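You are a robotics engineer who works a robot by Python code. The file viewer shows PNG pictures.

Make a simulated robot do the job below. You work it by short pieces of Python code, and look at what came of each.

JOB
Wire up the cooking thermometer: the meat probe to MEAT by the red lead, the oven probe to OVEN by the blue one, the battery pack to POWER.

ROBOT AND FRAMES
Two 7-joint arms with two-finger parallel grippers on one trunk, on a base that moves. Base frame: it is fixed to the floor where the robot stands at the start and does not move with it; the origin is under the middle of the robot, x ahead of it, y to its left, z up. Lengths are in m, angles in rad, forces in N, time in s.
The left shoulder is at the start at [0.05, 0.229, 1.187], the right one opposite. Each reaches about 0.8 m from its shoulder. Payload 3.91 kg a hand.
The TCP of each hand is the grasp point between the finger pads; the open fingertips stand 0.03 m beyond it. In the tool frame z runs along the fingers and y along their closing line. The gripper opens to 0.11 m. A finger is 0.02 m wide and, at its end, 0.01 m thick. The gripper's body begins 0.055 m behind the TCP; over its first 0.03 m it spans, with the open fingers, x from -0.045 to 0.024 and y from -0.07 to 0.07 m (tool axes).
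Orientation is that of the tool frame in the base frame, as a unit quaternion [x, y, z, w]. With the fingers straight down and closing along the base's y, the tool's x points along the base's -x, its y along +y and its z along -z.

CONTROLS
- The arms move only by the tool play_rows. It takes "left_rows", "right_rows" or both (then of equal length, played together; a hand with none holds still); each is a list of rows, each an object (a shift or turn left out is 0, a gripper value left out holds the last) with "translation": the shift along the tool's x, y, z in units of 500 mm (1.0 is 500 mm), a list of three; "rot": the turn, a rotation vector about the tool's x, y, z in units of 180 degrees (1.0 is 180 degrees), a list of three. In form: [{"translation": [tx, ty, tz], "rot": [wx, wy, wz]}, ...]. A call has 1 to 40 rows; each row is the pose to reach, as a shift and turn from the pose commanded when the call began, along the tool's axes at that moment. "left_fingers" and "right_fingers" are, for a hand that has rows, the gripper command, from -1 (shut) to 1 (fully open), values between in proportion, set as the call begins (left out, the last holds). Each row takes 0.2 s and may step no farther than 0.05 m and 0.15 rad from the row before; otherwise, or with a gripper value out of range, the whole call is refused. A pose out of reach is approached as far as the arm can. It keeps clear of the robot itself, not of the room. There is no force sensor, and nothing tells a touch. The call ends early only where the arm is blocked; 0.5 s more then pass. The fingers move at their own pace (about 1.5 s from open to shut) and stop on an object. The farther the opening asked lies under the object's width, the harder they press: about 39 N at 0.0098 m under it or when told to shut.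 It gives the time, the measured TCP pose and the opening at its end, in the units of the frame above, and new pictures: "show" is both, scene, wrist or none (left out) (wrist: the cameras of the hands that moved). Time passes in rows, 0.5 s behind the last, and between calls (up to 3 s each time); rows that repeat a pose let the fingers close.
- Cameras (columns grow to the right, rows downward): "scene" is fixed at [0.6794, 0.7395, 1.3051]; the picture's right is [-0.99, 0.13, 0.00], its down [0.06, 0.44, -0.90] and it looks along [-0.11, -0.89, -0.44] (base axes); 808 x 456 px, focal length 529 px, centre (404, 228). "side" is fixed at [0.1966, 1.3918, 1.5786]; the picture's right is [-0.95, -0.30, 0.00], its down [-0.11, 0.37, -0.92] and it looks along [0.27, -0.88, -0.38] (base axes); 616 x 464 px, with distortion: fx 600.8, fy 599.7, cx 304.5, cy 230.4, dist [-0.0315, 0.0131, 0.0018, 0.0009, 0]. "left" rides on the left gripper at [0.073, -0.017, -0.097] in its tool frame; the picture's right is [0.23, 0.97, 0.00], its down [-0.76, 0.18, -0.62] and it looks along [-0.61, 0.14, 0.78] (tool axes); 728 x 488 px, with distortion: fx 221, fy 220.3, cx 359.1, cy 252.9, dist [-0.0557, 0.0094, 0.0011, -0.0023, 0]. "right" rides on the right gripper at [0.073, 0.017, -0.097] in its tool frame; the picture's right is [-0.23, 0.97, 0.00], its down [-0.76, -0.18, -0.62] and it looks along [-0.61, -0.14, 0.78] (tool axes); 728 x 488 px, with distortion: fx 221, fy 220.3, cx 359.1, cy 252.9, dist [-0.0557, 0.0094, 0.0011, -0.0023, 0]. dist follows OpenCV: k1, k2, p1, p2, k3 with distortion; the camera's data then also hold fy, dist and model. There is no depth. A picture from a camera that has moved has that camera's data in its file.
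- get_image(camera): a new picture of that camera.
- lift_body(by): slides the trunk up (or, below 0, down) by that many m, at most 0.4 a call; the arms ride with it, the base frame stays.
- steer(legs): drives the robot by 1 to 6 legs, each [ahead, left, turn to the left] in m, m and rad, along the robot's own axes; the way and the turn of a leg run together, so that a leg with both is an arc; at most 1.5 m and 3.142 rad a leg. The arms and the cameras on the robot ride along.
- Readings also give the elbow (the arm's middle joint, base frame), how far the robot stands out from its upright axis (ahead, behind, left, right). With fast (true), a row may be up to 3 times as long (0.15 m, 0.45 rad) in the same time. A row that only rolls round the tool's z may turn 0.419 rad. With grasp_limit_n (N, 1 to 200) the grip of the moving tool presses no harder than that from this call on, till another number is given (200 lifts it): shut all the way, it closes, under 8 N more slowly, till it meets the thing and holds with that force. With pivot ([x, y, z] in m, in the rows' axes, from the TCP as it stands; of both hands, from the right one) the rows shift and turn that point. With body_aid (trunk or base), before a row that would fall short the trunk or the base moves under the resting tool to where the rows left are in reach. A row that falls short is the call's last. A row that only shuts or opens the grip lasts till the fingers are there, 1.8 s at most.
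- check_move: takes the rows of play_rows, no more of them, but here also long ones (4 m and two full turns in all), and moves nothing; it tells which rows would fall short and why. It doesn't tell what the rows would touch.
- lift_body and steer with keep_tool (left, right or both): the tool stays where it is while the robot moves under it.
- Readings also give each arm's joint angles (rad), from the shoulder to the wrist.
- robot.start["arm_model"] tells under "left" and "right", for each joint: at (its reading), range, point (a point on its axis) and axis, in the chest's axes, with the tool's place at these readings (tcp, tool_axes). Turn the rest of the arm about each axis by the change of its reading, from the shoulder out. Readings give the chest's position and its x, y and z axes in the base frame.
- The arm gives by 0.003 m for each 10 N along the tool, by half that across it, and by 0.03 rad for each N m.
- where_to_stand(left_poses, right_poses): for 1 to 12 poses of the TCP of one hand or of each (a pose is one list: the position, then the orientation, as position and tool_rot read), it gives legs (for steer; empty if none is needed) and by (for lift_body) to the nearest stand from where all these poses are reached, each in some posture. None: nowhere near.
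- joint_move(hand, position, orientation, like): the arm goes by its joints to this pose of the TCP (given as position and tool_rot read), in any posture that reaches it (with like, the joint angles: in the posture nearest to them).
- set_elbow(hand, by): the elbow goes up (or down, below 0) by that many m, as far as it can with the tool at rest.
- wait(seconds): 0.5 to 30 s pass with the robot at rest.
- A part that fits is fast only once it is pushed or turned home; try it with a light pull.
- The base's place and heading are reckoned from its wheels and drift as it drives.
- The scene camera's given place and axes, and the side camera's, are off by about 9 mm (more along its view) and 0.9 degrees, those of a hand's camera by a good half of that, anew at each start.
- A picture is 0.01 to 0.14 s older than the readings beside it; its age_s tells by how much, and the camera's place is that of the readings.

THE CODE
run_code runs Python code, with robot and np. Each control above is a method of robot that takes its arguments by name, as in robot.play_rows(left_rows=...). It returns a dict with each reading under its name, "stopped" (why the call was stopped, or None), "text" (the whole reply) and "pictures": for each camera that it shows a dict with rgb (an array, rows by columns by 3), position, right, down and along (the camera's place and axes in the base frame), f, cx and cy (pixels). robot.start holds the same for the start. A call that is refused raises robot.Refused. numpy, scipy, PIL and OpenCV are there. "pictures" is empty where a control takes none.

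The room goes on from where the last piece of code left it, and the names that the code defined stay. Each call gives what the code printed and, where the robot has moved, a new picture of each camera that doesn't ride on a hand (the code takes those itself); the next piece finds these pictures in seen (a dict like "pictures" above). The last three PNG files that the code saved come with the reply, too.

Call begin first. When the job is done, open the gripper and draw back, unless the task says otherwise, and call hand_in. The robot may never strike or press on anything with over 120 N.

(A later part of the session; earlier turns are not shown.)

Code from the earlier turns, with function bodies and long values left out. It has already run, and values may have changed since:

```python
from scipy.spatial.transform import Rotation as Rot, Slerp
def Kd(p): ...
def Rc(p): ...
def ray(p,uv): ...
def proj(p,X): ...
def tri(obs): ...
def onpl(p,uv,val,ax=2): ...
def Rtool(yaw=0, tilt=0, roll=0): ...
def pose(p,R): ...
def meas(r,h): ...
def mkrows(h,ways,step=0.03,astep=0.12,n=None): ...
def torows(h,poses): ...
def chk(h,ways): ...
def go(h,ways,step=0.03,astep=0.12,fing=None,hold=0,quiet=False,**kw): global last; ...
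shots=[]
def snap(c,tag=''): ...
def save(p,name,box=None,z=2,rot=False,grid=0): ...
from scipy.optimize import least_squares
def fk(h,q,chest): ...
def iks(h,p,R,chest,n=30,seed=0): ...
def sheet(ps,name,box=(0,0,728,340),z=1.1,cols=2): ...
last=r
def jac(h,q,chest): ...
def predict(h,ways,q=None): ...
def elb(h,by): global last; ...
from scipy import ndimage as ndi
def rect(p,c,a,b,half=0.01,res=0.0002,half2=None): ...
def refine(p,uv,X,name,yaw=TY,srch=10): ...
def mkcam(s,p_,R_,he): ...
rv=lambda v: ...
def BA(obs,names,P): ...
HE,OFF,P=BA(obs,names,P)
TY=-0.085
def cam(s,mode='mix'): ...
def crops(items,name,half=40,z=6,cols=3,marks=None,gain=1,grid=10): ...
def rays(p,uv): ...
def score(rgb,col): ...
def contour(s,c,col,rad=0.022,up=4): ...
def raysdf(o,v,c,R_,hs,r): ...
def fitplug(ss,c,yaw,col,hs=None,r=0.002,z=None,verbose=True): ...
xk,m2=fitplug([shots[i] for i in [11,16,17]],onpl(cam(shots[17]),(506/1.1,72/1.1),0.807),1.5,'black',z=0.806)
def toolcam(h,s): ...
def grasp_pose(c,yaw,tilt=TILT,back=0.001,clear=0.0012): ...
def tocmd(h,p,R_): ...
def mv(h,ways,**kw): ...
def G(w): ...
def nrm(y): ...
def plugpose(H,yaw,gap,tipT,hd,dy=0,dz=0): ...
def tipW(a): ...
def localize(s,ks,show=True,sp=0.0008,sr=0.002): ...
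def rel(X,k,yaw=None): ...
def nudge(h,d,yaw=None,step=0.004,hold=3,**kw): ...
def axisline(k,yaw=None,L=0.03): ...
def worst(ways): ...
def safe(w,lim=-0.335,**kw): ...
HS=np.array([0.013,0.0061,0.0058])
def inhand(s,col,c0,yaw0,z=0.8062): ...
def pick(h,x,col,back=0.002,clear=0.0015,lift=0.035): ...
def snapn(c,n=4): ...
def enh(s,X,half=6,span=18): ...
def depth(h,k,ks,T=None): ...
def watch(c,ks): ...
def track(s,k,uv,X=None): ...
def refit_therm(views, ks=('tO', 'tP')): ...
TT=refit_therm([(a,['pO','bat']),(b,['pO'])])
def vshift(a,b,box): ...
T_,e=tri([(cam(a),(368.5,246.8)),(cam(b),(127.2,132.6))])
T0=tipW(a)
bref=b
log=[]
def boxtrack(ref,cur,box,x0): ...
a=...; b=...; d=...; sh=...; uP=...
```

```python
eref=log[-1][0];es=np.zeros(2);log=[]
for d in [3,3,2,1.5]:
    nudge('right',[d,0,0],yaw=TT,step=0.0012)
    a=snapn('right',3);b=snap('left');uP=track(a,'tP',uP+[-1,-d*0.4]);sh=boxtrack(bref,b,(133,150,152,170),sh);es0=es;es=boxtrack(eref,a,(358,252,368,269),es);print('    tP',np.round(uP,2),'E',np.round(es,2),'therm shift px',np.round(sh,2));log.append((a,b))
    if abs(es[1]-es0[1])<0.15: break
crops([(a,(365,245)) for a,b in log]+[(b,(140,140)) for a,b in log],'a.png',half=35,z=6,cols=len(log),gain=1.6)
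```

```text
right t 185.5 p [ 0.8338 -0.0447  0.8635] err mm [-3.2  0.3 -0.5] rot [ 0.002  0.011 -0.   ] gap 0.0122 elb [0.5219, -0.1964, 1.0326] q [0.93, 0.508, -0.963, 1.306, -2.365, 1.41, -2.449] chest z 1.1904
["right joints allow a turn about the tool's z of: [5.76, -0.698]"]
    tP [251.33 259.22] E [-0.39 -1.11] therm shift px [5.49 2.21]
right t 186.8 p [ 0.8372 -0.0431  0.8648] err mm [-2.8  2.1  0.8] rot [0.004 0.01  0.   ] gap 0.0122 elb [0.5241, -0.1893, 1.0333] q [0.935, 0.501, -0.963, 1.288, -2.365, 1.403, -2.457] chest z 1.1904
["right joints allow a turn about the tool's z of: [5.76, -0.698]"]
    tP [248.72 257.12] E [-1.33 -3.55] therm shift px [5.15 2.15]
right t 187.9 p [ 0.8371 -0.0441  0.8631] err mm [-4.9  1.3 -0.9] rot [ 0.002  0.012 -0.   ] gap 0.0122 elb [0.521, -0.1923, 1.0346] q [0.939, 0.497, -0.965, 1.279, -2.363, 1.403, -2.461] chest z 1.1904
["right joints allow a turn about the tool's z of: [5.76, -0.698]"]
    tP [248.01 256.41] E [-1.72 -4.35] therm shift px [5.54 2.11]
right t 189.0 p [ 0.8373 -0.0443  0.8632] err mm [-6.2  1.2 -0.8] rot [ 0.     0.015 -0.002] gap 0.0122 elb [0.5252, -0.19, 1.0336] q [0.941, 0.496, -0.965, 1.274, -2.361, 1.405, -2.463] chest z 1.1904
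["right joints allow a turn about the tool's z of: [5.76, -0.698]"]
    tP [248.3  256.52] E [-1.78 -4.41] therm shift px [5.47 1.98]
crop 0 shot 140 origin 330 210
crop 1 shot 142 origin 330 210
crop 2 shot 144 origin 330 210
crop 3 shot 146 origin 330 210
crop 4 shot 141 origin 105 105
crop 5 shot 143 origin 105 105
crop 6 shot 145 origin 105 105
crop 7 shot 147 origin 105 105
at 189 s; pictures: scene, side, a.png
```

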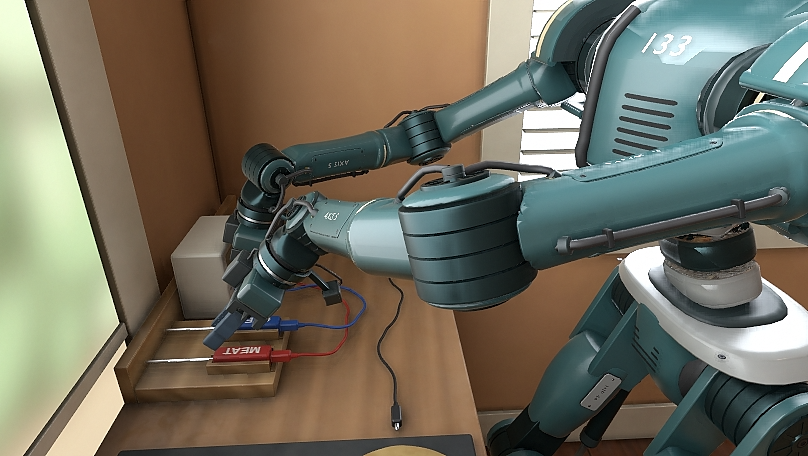

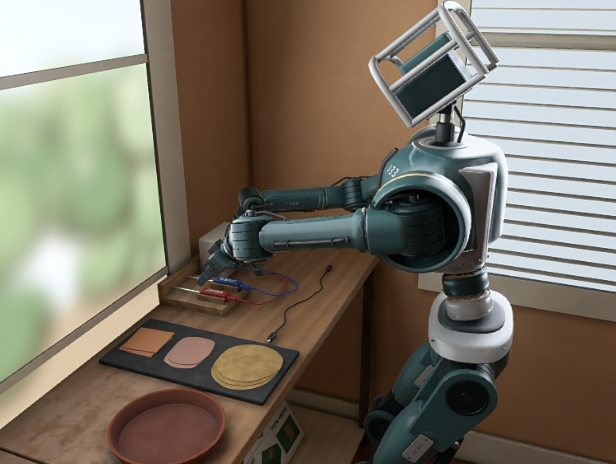

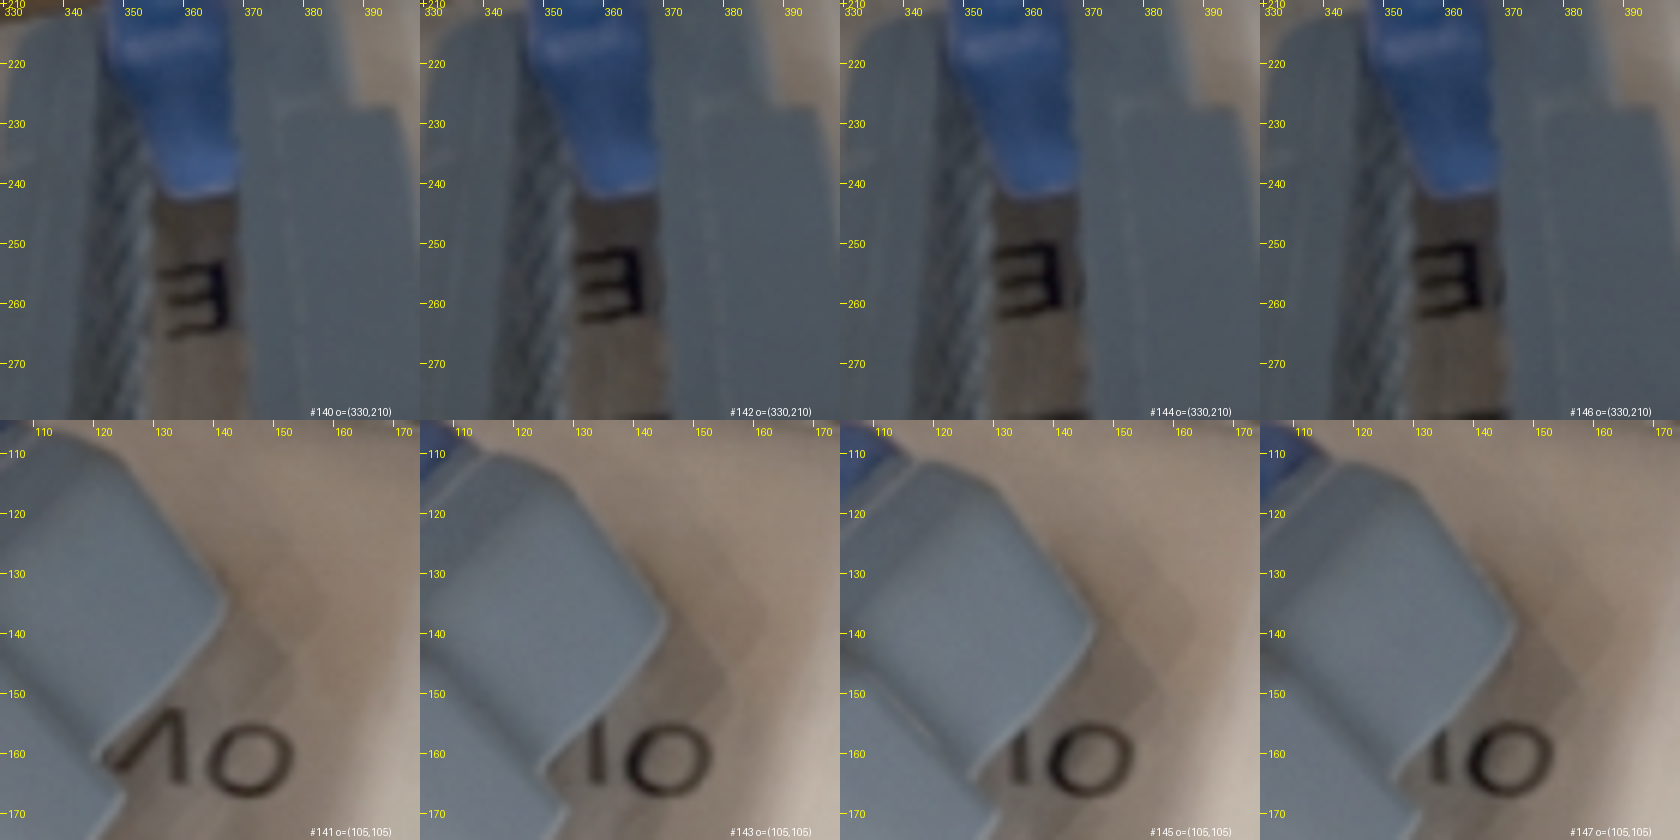

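```python
e0=es.copy()
for d in [-6,-2]:
    nudge('right',[d,0,0],yaw=TT,step=0.0012)
    a=snapn('right',3);b=snap('left');sh=boxtrack(bref,b,(133,150,152,170),sh);es=boxtrack(eref,a,(358,252,368,269),es);print('    E',np.round(es-e0,2),'therm shift px',np.round(sh,2))
if abs(es[1]-e0[1])<0.35:
    nudge('right',[1,0,0],yaw=TT,hold=1)
    nudge('right',[0,0,0],fing=G(0.026),hold=4)
    nudge('right',[-10,0,34],step=0.01,hold=0)
    safe([([0.77,-0.10,0.93],Rtool(TY,0.35))],hold=2)
    a=snapn('right',3);b=snapn('left',3)
    save(a,'a.png',(0,0,728,340),z=2,rot=True);save(b,'b.png',(0,0,728,340),z=2,rot=True)
```

```text
right t 190.7 p [ 0.8369 -0.0443  0.8628] err mm [-0.6  0.7 -1.2] rot [ 0.002  0.003 -0.002] gap 0.0122 elb [0.5221, -0.1943, 1.0329] q [0.934, 0.506, -0.965, 1.295, -2.37, 1.396, -2.45] chest z 1.1912
["right joints allow a turn about the tool's z of: [5.76, -0.698]"]
    E [0.11 0.32] therm shift px [4.01 2.37]
right t 191.8 p [ 0.8361 -0.0447  0.8641] err mm [0.6 0.1 0.1] rot [ 0.002  0.003 -0.002] gap 0.0122 elb [0.5187, -0.1966, 1.0335] q [0.93, 0.511, -0.967, 1.307, -2.37, 1.4, -2.445] chest z 1.1912
["right joints allow a turn about the tool's z of: [5.76, -0.698]"]
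    E [0.   0.36] therm shift px [1.06 0.86]
at 192 s; pictures: scene, side
```

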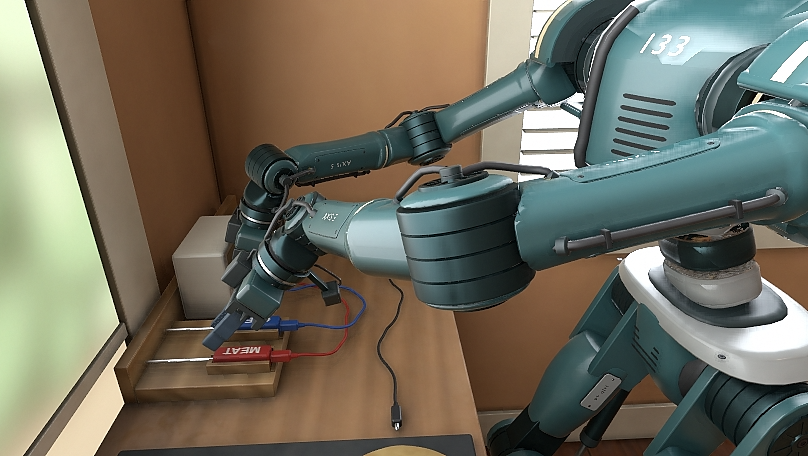

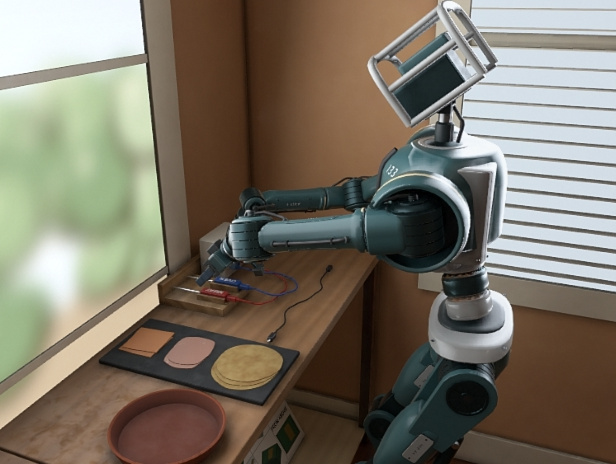

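```python
for d in [5,-3]:
    nudge('right',[d,0,0],yaw=TT,step=0.0012)
    a=snapn('right',3);b=snap('left');sh=boxtrack(bref,b,(133,150,152,170),sh+[np.sign(d),0]);es=boxtrack(eref,a,(358,252,368,269),es);print('    E',np.round(es-e0,2),'therm shift px',np.round(sh,2))
nudge('right',[0,0,0],fing=G(0.026),hold=4)
nudge('right',[-10,0,34],step=0.01,hold=0)
safe([([0.77,-0.10,0.93],Rtool(TY,0.35))],hold=2)
a=snapn('right',3);b=snapn('left',3)
save(a,'a.png',(0,0,728,340),z=2,rot=True);save(b,'b.png',(0,0,728,340),z=2,rot=True)
```

```text
right t 193.5 p [ 0.8378 -0.0436  0.8633] err mm [-2.7  1.6 -0.7] rot [ 0.002  0.007 -0.002] gap 0.0122 elb [0.5219, -0.1936, 1.0345] q [0.937, 0.503, -0.967, 1.288, -2.365, 1.398, -2.456] chest z 1.1912
["right joints allow a turn about the tool's z of: [5.76, -0.698]"]
    E [0.08 0.18] therm shift px [5.32 2.45]
right t 194.8 p [ 0.8376 -0.0437  0.8632] err mm [ 0.1  1.3 -0.8] rot [0.003 0.003 0.   ] gap 0.0122 elb [0.5209, -0.194, 1.0325] q [0.934, 0.506, -0.967, 1.297, -2.367, 1.395, -2.452] chest z 1.1912
["right joints allow a turn about the tool's z of: [5.76, -0.698]"]
    E [0.16 0.26] therm shift px [4.44 2.44]
right t 196.2 p [ 0.8376 -0.0438  0.8632] err mm [ 0.1  1.2 -0.8] rot [0.003 0.001 0.   ] gap 0.0258 elb [0.5209, -0.194, 1.0325] q [0.934, 0.506, -0.967, 1.297, -2.367, 1.395, -2.452] chest z 1.1912
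["right joints allow a turn about the tool's z of: [5.76, -0.698]"]
right t 197.4 p [ 0.8277 -0.0441  0.8984] err mm [0.1 0.1 0.4] rot [0.003 0.001 0.   ] gap 0.0258 elb [0.5231, -0.205, 1.0448] q [0.963, 0.548, -0.955, 1.401, -2.334, 1.48, -2.416] chest z 1.1912
["right joints allow a turn about the tool's z of: [5.76, -0.698]"]
worst elbow y -0.295
right t 198.6 p [ 0.7694 -0.0998  0.9291] err mm [-0.8  0.6 -1.4] rot [0.001 0.002 0.004] gap 0.0258 elb [0.4694, -0.2742, 1.0563] q [0.859, 0.81, -0.859, 1.737, -2.262, 1.534, -2.375] chest z 1.1907
["right joints allow a turn about the tool's z of: [5.76, -0.698]"]
   right side y -0.346
at 199 s; pictures: scene, side, a.png, b.png
```

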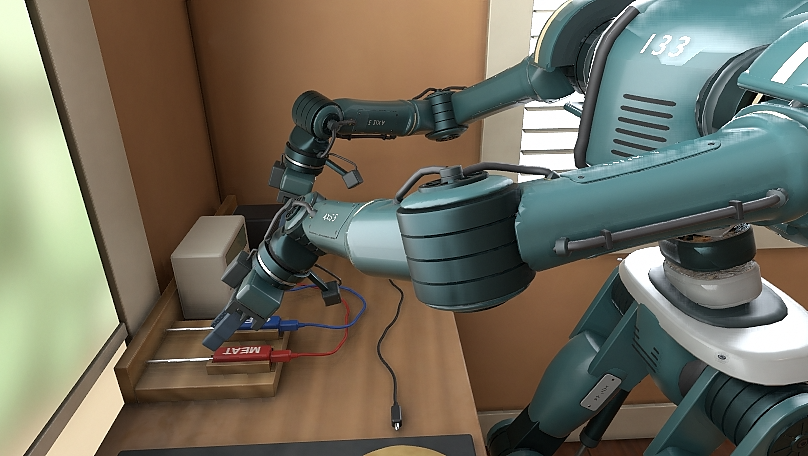

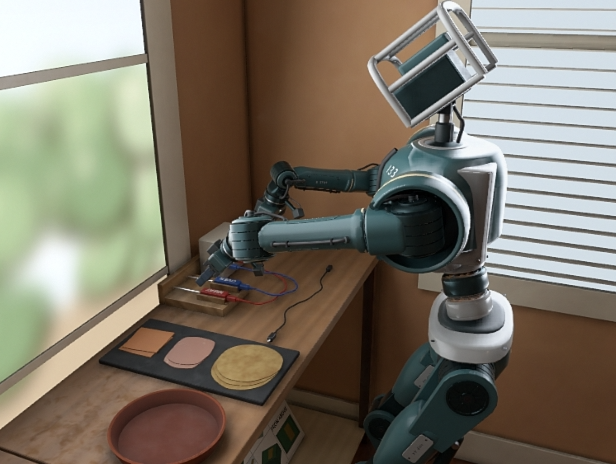

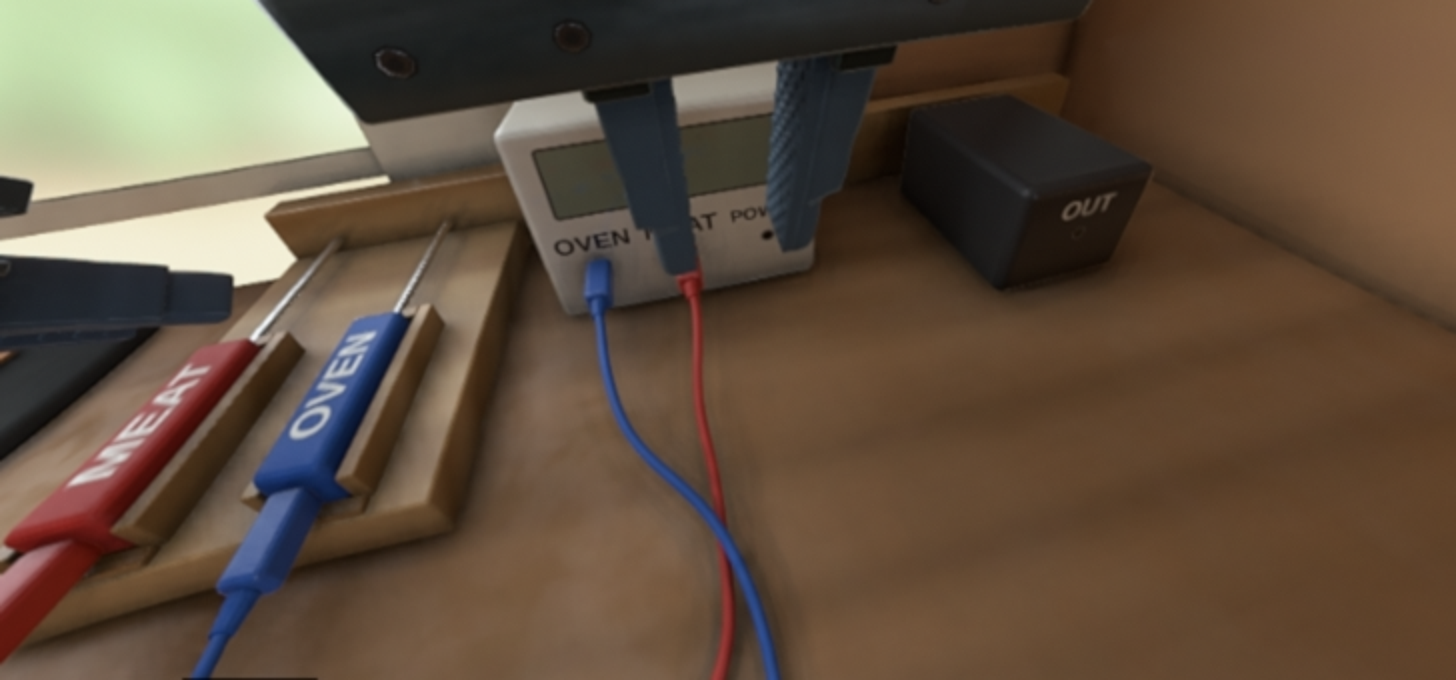

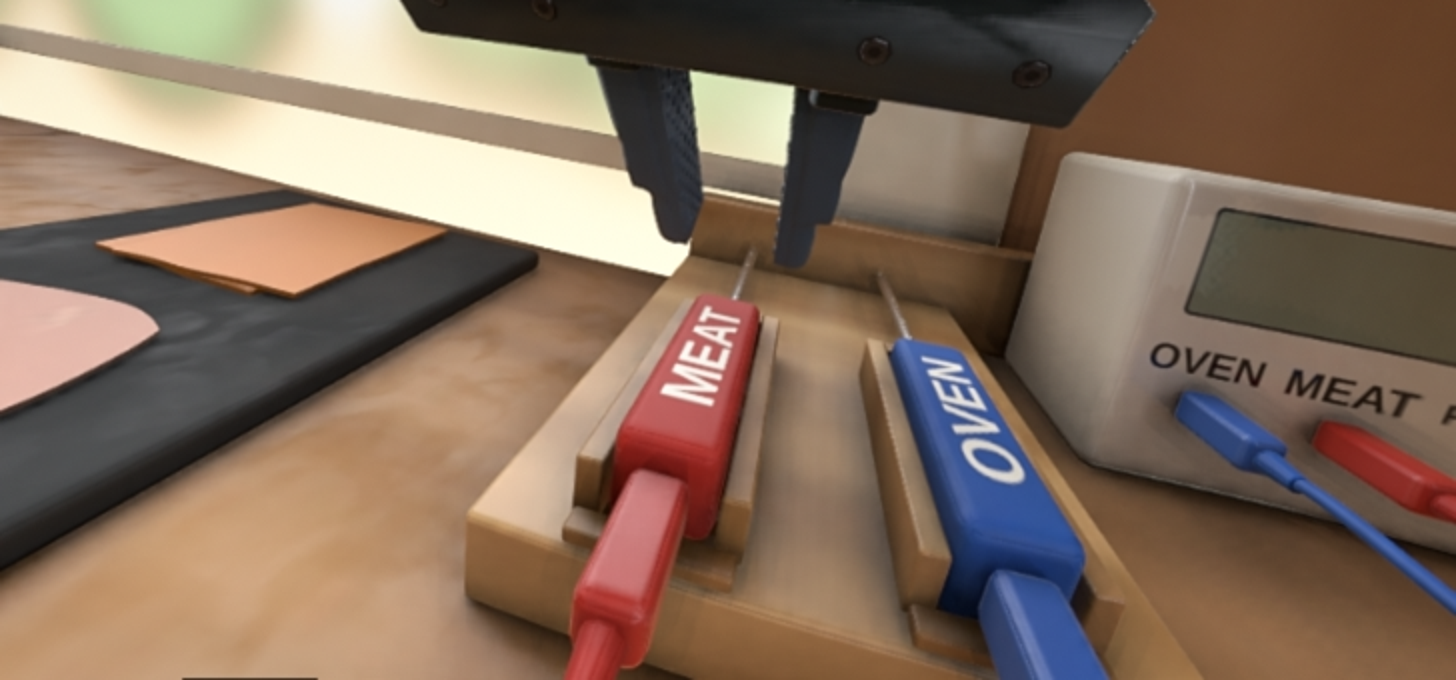

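```python
sa,sb=a,b
mv('left',[([0.80,0.15,0.94],Rtool(-0.1,0.55)),([0.68,0.20,1.02],Rtool(TY,0.15))],hold=0)
xk2,_=fitplug([shots[119]],onpl(cam(shots[119]),(238,150),0.807),-1.65,'black',HS,z=0.8062)
gp,gR=grasp_pose(xk2[:3],xk2[3],back=0.002);print(gp)
r=safe([(np.array([0.69,-0.11,0.915]),Rtool(-0.7,0.33)),(gp+[0.01,0.015,0.05],gR),(gp+[0,0,0.022],gR)],fing=G(0.032),hold=3)
s=snapn('right',3);x,mk=fitplug([s],xk2[:3],xk2[3],'black',HS,z=0.8062)
crops([(s,x[:3])],'a.png',half=70,z=6,marks=mk,gain=1.5)
```

```text
left t 201.0 p [0.6799 0.2    1.0203] err mm [-0.4  0.2  1.1] rot [-0.002 -0.001 -0.001] gap 0.0275 elb [0.585, 0.4969, 1.2096] q [1.639, 0.38, -1.592, 1.796, 1.487, -1.524, 1.332] chest z 1.1912
["left joints allow a turn about the tool's z of: [4.189, -1.571]"]
black c [ 0.5947 -0.1676  0.8062] yaw -1.643 size mm [26.  11.3 11.6] rms mm 0.53 [np.int64(32)]
[ 0.5954 -0.1572  0.8328]
worst elbow y -0.327
right t 204.9 p [ 0.5952 -0.1563  0.8549] err mm [-0.4  1.4 -0.6] rot [-0.     0.001 -0.   ] gap 0.0315 elb [0.4014, -0.3185, 1.0622] q [0.651, 1.058, -1.033, 2.061, -2.255, 1.772, -0.611] chest z 1.1916
["right joints allow a turn about the tool's z of: [3.84, -2.443]"]
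   right side y -0.39
black c [ 0.5954 -0.1671  0.8062] yaw -1.696 size mm [26.  11.5 11.6] rms mm 0.52 [np.int64(31)]
crop 0 shot 158 origin 289 130
at 205 s; pictures: scene, side, a.png
```

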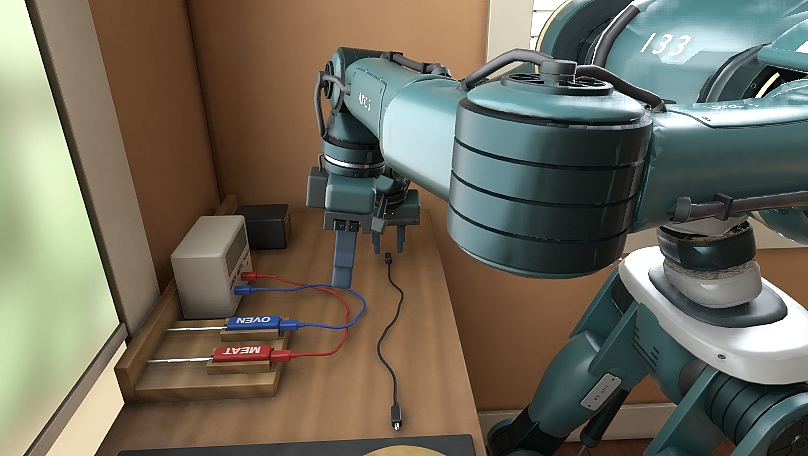

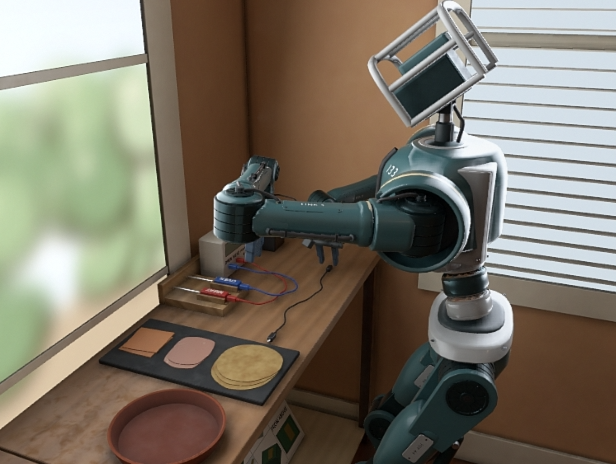

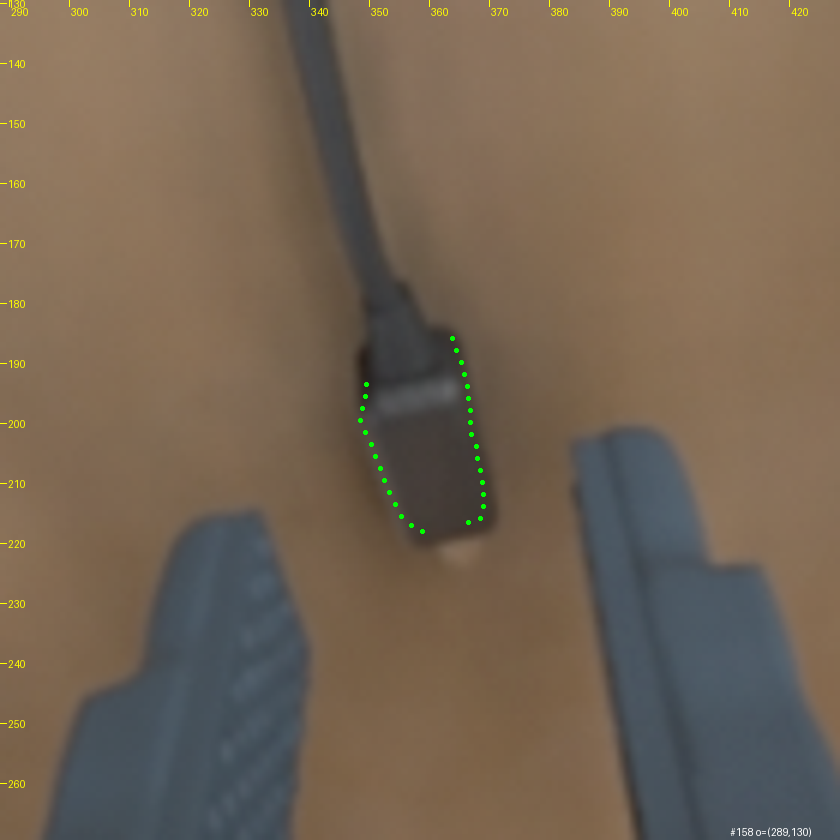

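```python
print(s['rgb'][207,360],s['rgb'][207,375],s['rgb'][207,345],s['rgb'][207,380])
_score=score
def score(rgb,col):
    if col!='black': return _score(rgb,col)
    a=rgb.astype(np.float32);d=a[...,0]-a[...,2];return (0.42*np.median(d)-d)/50
x,mk=fitplug([s],x[:3],-1.66,'black',HS,z=0.8062)
xk,_=fitplug([shots[i] for i in [11,16,17]],xk[:3],1.5,'black',z=0.8062)
t=tri([(cam(shots[11]),(483,77.8)),(cam(shots[17]),(485.5,76)),(cam(shots[16]),(525.8,154.8))]);print(t,t[0]-xk[:3])
for i,uv in [(11,(483,77.8)),(17,(485.5,76))]: print(onpl(cam(shots[i]),uv,0.8062)-xk[:3])
crops([(s,x[:3])],'b.png',half=40,z=8,marks=mk,gain=1.5)
hc,hd,gp,gR=pick('right',x,'black',lift=0.02)
```

```text
[36 30 27] [66 49 35] [66 47 32] [71 51 34]
black c [ 0.5953 -0.169   0.8062] yaw -1.67 size mm [26.  12.2 11.6] rms mm 0.26 [np.int64(36)]
black c [0.6301 0.2372 0.8062] yaw 1.471 size mm [25.5 12.1 11.9] rms mm 0.45 [np.int64(33), np.int64(35), np.int64(39)]
(array([0.6317, 0.2591, 0.8079]), [array([0. , 0.4]), array([ 0.5, -0.9]), array([-0.7,  0. ])]) [0.0017 0.0219 0.0017]
[0.0018 0.0225 0.    ]
[0.0022 0.0225 0.    ]
crop 0 shot 158 origin 320 162
right t 206.4 p [ 0.5951 -0.1583  0.8348] err mm [-1.5  0.8  1. ] rot [-0.     0.003  0.004] gap 0.0315 elb [0.3971, -0.3148, 1.0595] q [0.625, 1.035, -1.052, 2.011, -2.288, 1.728, -0.597] chest z 1.1916
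["right joints allow a turn about the tool's z of: [3.84, -2.443]"]
black c [ 0.5941 -0.1692  0.8062] yaw -1.701 size mm [26.  12.  11.6] rms mm 0.46 [np.int64(37)]
in tool [-0.0016 -0.0005  0.0298] [-0.9483 -0.0326  0.3158]
right t 208.0 p [ 0.594  -0.1595  0.8336] err mm [-2.6 -0.4 -0.2] rot [-0.     0.003  0.004] gap 0.0118 elb [0.3993, -0.3182, 1.0581] q [0.625, 1.037, -1.052, 2.011, -2.288, 1.728, -0.599] chest z 1.1916
["right joints allow a turn about the tool's z of: [3.84, -2.443]"]
right t 209.0 p [ 0.5977 -0.1595  0.8531] err mm [ 1.1 -0.5 -0.7] rot [-0.     0.003  0.004] gap 0.0118 elb [0.3964, -0.3216, 1.0643] q [0.653, 1.054, -1.03, 2.047, -2.248, 1.772, -0.599] chest z 1.1916
["right joints allow a turn about the tool's z of: [3.84, -2.443]"]
crop 0 shot 159 origin 315 180
crop 1 shot 160 origin 315 180
crop 2 shot 161 origin 315 180
at 209 s; pictures: scene, side, b.png, a.png
```

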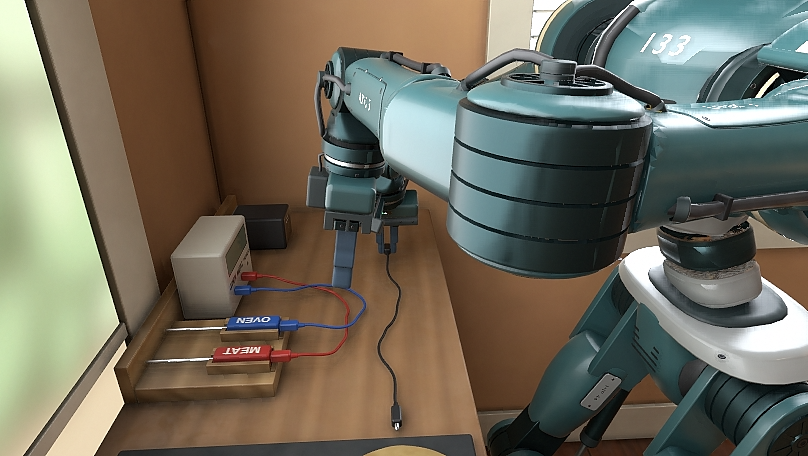

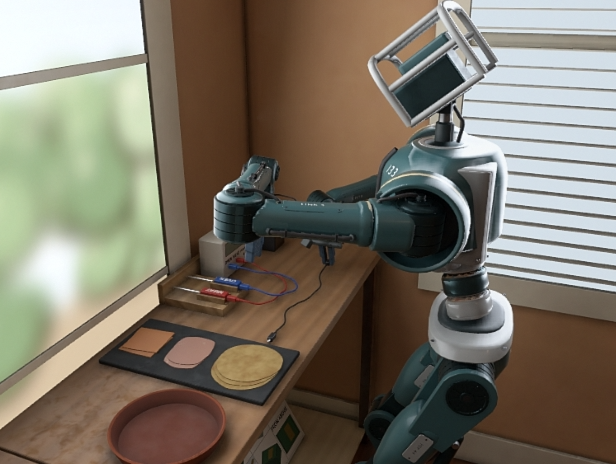

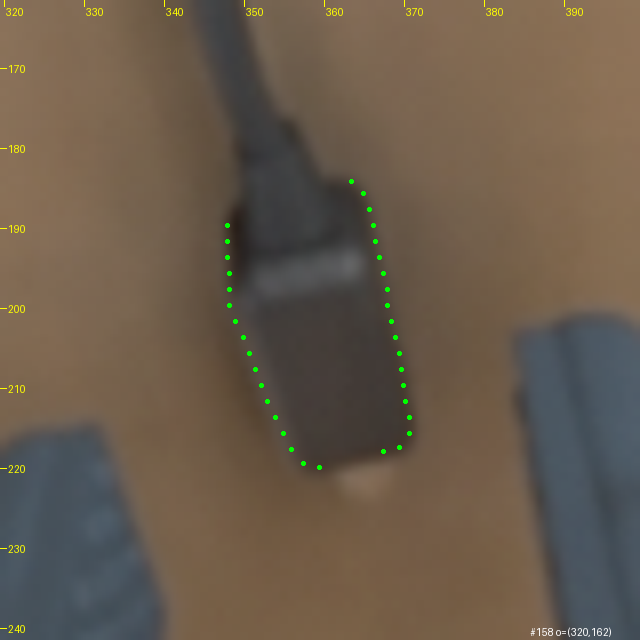

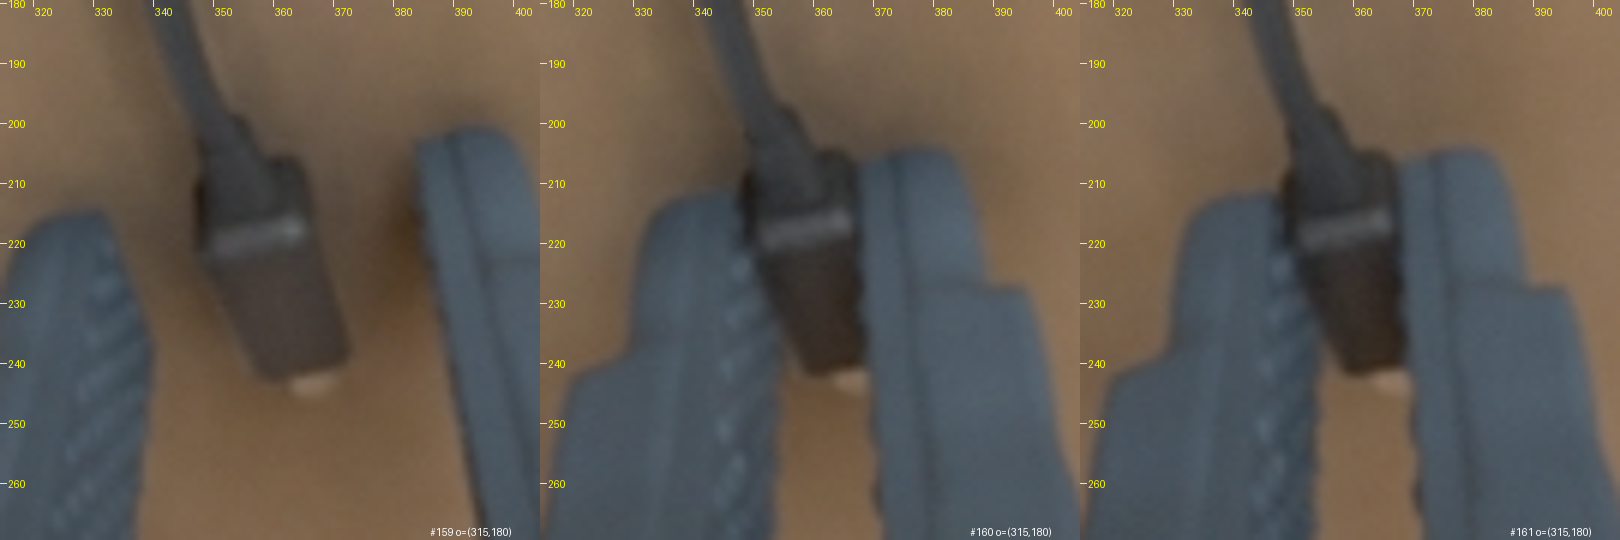

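```python
PLk=0.0225;tipT=hc+hd*(PLk-0.0005);print(tipT,proj(toolcam('right',s),tipT))
pp,pR=plugpose(P['bat'],TY,0.015,tipT,hd,dz=0.0005);print(pp)
def ik6(p_,R_,q6,q0):
    ch=np.array(last['chest position'])
    def f(q):
        a,b,_=fk('right',q,ch);return np.r_[a-p_,0.2*Rot.from_matrix(b@R_.T).as_rotvec(),0.1*(q[5]-q6)]
    s=least_squares(f,q0);return s.x,fk('right',s.x,ch)[2][3],s.cost
WB=[(np.array([0.635,-0.185,0.853]),Rtool(-1.5,0.32)),(np.array([0.67,-0.215,0.853]),Rtool(-1.1,0.32)),(np.array([0.70,-0.25,0.857]),Rtool(-0.65,0.32)),(np.array([0.725,-0.275,0.862]),Rtool(-0.25,0.32)),(pp,pR)]
q=np.array(last['right_joint angles'])
for p_,R_ in WB:
    for q6 in [1.5,1.62,1.74]:
        qq,e,c=ik6(p_,R_,q6,q);print(p_,q6,np.round(qq,2),e,round(c,6))
    q=qq
```

```text
[-0.0225  0.0005  0.0367] [[367.1611 242.0152]]
[ 0.7422 -0.2847  0.8632]
[ 0.635 -0.185  0.853] 1.5 [ 1.15  1.12 -1.59  1.92 -2.12  1.5  -0.75] [ 0.4294 -0.3275  1.1287] 0.0
[ 0.635 -0.185  0.853] 1.62 [ 0.84  1.1  -1.21  1.92 -2.21  1.62 -0.83] [ 0.4126 -0.3242  1.091 ] 0.0
[ 0.635 -0.185  0.853] 1.74 [ 0.57  1.02 -0.86  1.92 -2.33  1.74 -0.93] [ 0.3962 -0.3128  1.0508] 0.0
[ 0.67  -0.215  0.853] 1.5 [ 0.7   1.11 -1.01  1.84 -2.29  1.5  -1.36] [ 0.3965 -0.3273  1.0814] 0.0
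[ 0.67  -0.215  0.853] 1.62 [ 0.45  1.   -0.66  1.84 -2.41  1.62 -1.47] [ 0.382  -0.3112  1.0384] 0.0
[ 0.67  -0.215  0.853] 1.74 [ 0.3   0.83 -0.38  1.84 -2.58  1.74 -1.63] [ 0.37   -0.2812  0.9919] 0.0
[ 0.7   -0.25   0.857] 1.5 [ 0.31  0.94 -0.37  1.74 -2.43  1.5  -2.14] [ 0.3659 -0.3032  1.0179] 0.0
[ 0.7   -0.25   0.857] 1.62 [ 0.24  0.75 -0.14  1.74 -2.59  1.62 -2.3 ] [ 0.3632 -0.2663  0.9739] 0.0
[ 0.7   -0.25   0.857] 1.74 [ 0.23  0.46  0.11  1.74 -2.87  1.74 -2.58] [ 0.3732 -0.1971  0.927 ] 0.0
[ 0.725 -0.275  0.862] 1.5 [ 0.29  0.79 -0.11  1.6  -2.43  1.5  -2.8 ] [ 0.3719 -0.2762  0.9872] 0.0
[ 0.725 -0.275  0.862] 1.62 [ 0.29  0.59  0.09  1.6  -2.63  1.62 -2.97] [ 0.382  -0.231   0.9512] 0.0
[ 0.725 -0.275  0.862] 1.74 [ 0.4   0.21  0.45  1.6  -3.07  1.74 -3.36] [ 0.4248 -0.1296  0.9213] 0.0
[ 0.7422 -0.2847  0.8632] 1.5 [ 0.35  0.74 -0.07  1.49 -2.42  1.5  -3.06] [ 0.388  -0.2659  0.9835] 0.0
[ 0.7422 -0.2847  0.8632] 1.62 [ 0.36  0.54  0.15  1.49 -2.64  1.62 -3.23] [ 0.4023 -0.2194  0.9517] 0.0
[ 0.7422 -0.2847  0.8632] 1.74 [ 0.52  0.15  0.57  1.49 -3.14  1.73 -3.64] [ 0.4553 -0.1154  0.9351] 1e-06
at 209 s; pictures: none, as the robot has not moved
```

```python
for p_,R_ in WB[:4]+[(pp-nrm(TY)*0.005,pR)]:
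    r=mv('right',[(p_,R_)],step=0.012,astep=0.1)
    ys=r['robot x, y, heading'][1]-r['stands out'][3];print('    side',round(ys,3))
    if r['stopped'] or ys<-0.405: break
    if r['right_elbow'][1]<-0.3 and r['right_joint angles'][5]<1.72 and r['right_joint angles'][6]>-2.7: elb('right',-0.035)
a=snapn('right',3);save(a,'a.png',(0,0,728,340),z=2,rot=True)
```

```text
right t 210.3 p [ 0.6349 -0.1845  0.8551] err mm [-0.3  1.   1.3] rot [-0.002 -0.004 -0.002] gap 0.0118 elb [0.4052, -0.3207, 1.0702] q [0.707, 1.065, -1.038, 1.93, -2.265, 1.681, -0.862] chest z 1.1916
["right joints allow a turn about the tool's z of: [4.363, -2.269]"]
    side -0.391
elbow [0.3929, -0.3106, 1.0421] [0.525, 0.991, -0.798, 1.929, -2.36, 1.772, -0.946] None [-0.2  0.8 -1.3]
right t 212.3 p [ 0.6695 -0.2153  0.8529] err mm [-0.7  0.2 -0.9] rot [ 0.     0.003 -0.002] gap 0.0118 elb [0.3923, -0.3207, 1.0606] q [0.581, 1.063, -0.841, 1.847, -2.344, 1.564, -1.401] chest z 1.1907
["right joints allow a turn about the tool's z of: [4.887, -1.745]"]
    side -0.394
elbow [0.3786, -0.3026, 1.0252] [0.412, 0.962, -0.592, 1.847, -2.449, 1.656, -1.501] None [-0.9  0.3 -0.8]
right t 214.5 p [ 0.7002 -0.2496  0.8569] err mm [ 0.   0.9 -1. ] rot [-0.002 -0.003  0.005] gap 0.0118 elb [0.3738, -0.3241, 1.0531] q [0.435, 1.063, -0.597, 1.747, -2.33, 1.403, -2.032] chest z 1.1909
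["right joints allow a turn about the tool's z of: [5.585, -1.047]"]
    side -0.395
elbow [0.3673, -0.3018, 1.0146] [0.309, 0.927, -0.356, 1.747, -2.443, 1.517, -2.147] None [ 0.2  1.  -0.8]
right t 216.6 p [ 0.7244 -0.2754  0.862 ] err mm [-0.7  0.1 -1. ] rot [ 0.001  0.    -0.004] gap 0.0118 elb [0.3738, -0.3143, 1.0321] q [0.38, 0.995, -0.394, 1.606, -2.257, 1.354, -2.635] chest z 1.1911
["right joints allow a turn about the tool's z of: [6.109, -0.349]"]
    side -0.382
elbow [0.3699, -0.2851, 0.9936] [0.3, 0.829, -0.159, 1.606, -2.4, 1.478, -2.759] None [-1.1  0.5 -1.2]
right t 218.2 p [ 0.7372 -0.2834  0.8646] err mm [-0.1  1.4  0.5] rot [-0.001  0.004  0.006] gap 0.0118 elb [0.3772, -0.3002, 1.0205] q [0.379, 0.922, -0.283, 1.525, -2.251, 1.382, -2.925] chest z 1.1905
["right joints allow a turn about the tool's z of: [6.283, -0.175]"]
    side -0.368
at 218 s; pictures: scene, side, a.png
```

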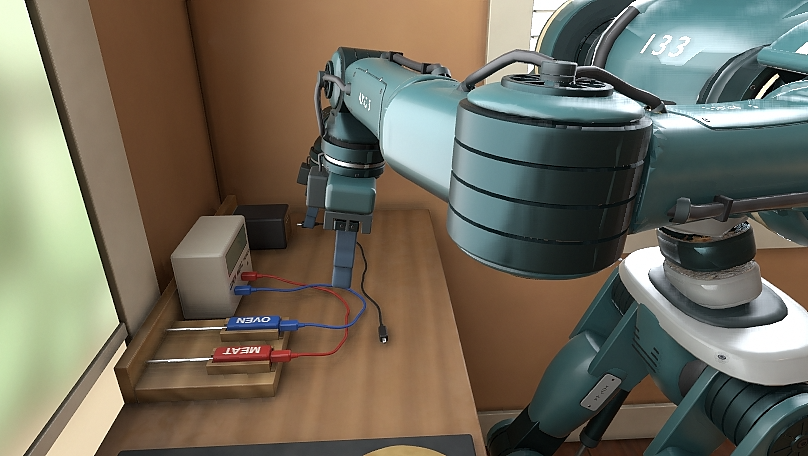

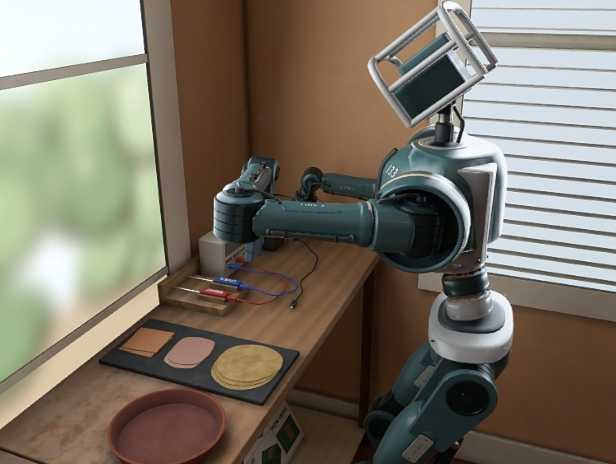

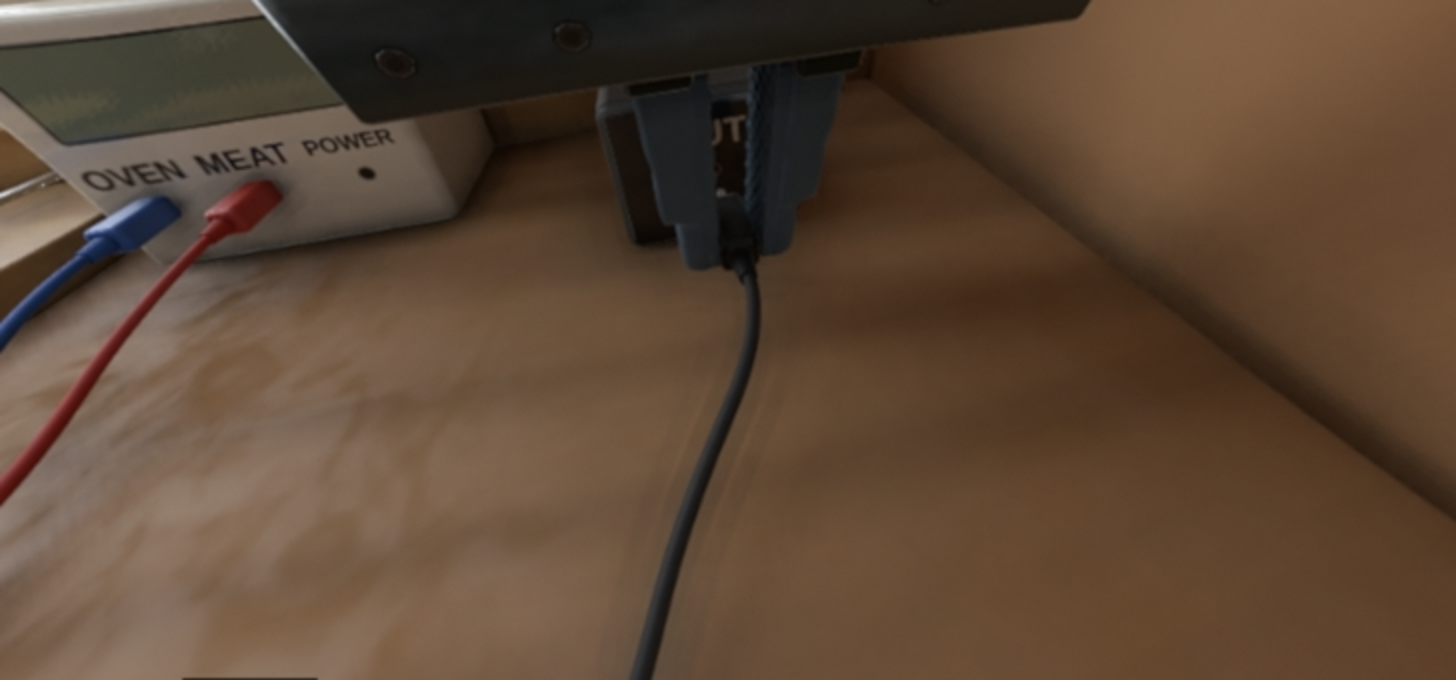

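```python
def un(u,v,H=340): return np.array([727.5-u/2,H-0.5-v/2])
e1=onpl(cam(shots[97]),un(1165,345),0.8005);e2=onpl(cam(shots[97]),un(1355,315),0.8005);print(e1,e2,np.arctan2((e2-e1)[0],-(e2-e1)[1]))
e1=onpl(cam(shots[10]),un(695,563,488),0.8005);e2=onpl(cam(shots[10]),un(840,535,488),0.8005);print(e1,e2,np.arctan2((e2-e1)[0],-(e2-e1)[1]))
wl=[([0.72,0.04,0.96],Rtool(-0.2,0.55)),([0.765,-0.095,0.895],Rtool(-0.28,0.8))]
print(chk('left',wl));predict('left',wl)
```

```text
[ 0.7956 -0.2554  0.8005] [ 0.7902 -0.3256  0.8005] -0.07600714885948623
[ 0.7953 -0.2541  0.8005] [ 0.7883 -0.3225  0.8005] -0.10177567948058382
left hand would fall short: row 8 (row 8: joint 2 at its end (1 is at the shoulder); short by 0.037 m and 0.07 rad; no clear posture reaches the last pose from here; it does with the base 0.0 m ahead and -0.1 to the left; it does with the tool turned by [-0.175, -0.14, -0.14] rad about the base axes; with body_aid the robot looks for a place from which the rows are in reach)
pred q [ 1.3  -0.39 -1.91  0.7   0.73 -0.98  1.4 ] elbow [0.5584 0.2639 1.1098] min y 0.264 min z 1.11 res 0.185
at 218 s; pictures: scene, side
```

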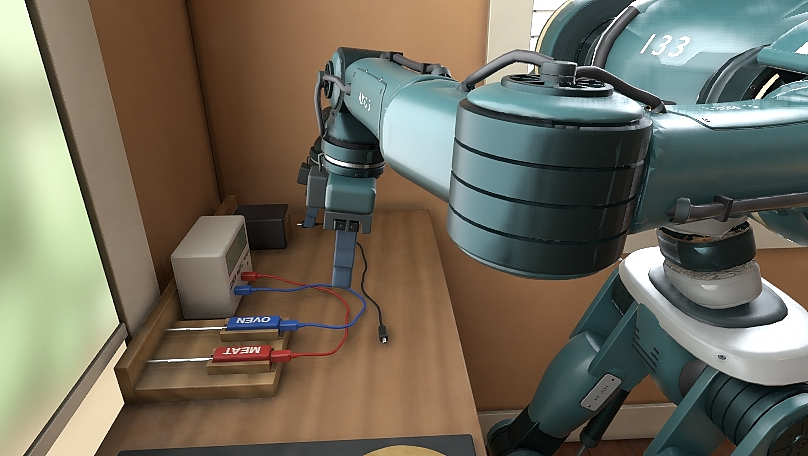

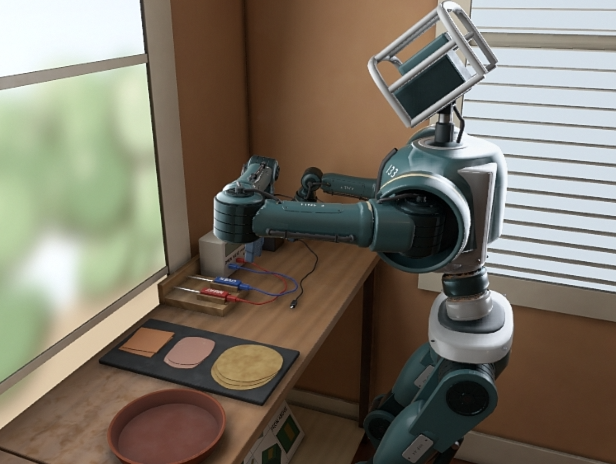

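```python
wl=[([0.72,0.06,0.96],Rtool(-0.2,0.55)),([0.77,-0.05,0.895],Rtool(-0.42,0.8))]
t=chk('left',wl);print(t)
if t.startswith('every'):
    mv('left',wl,hold=2)
    nudge('right',[10,0,0],step=0.003)
    a=snapn('right',6);b=snapn('left',6)
    save(b,'b.png',(0,0,728,340),z=2,rot=True)
    T0=tipW(a);print(rel(T0,'bat'))
    crops([(a,P['bat']),(b,P['bat']-nrm(TY)*0.01)],'a.png',half=30,z=12,marks=[P['bat'],T0],grid=5,gain=2)
```

```text
every row is in reach
left t 221.2 p [ 0.7701 -0.0496  0.8962] err mm [-0.2  0.4  2.5] rot [0.003 0.001 0.004] gap 0.0275 elb [0.5702, 0.2794, 1.1245] q [1.339, -0.339, -1.892, 0.979, 0.689, -0.909, 1.36] chest z 1.1956
["left joints allow a turn about the tool's z of: [4.538, -2.094]"]
right t 222.7 p [ 0.747  -0.2846  0.8632] err mm [-0.3  1.  -0.9] rot [0.001 0.002 0.004] gap 0.0117 elb [0.388, -0.3016, 1.0282] q [0.438, 0.927, -0.363, 1.468, -2.234, 1.344, -2.923] chest z 1.1953
["right joints allow a turn about the tool's z of: [6.283, -0.175]"]
[-10.11   0.29   0.49]
crop 0 shot 163 origin 339 219
crop 1 shot 164 origin 110 133
at 223 s; pictures: scene, side, b.png, a.png
```

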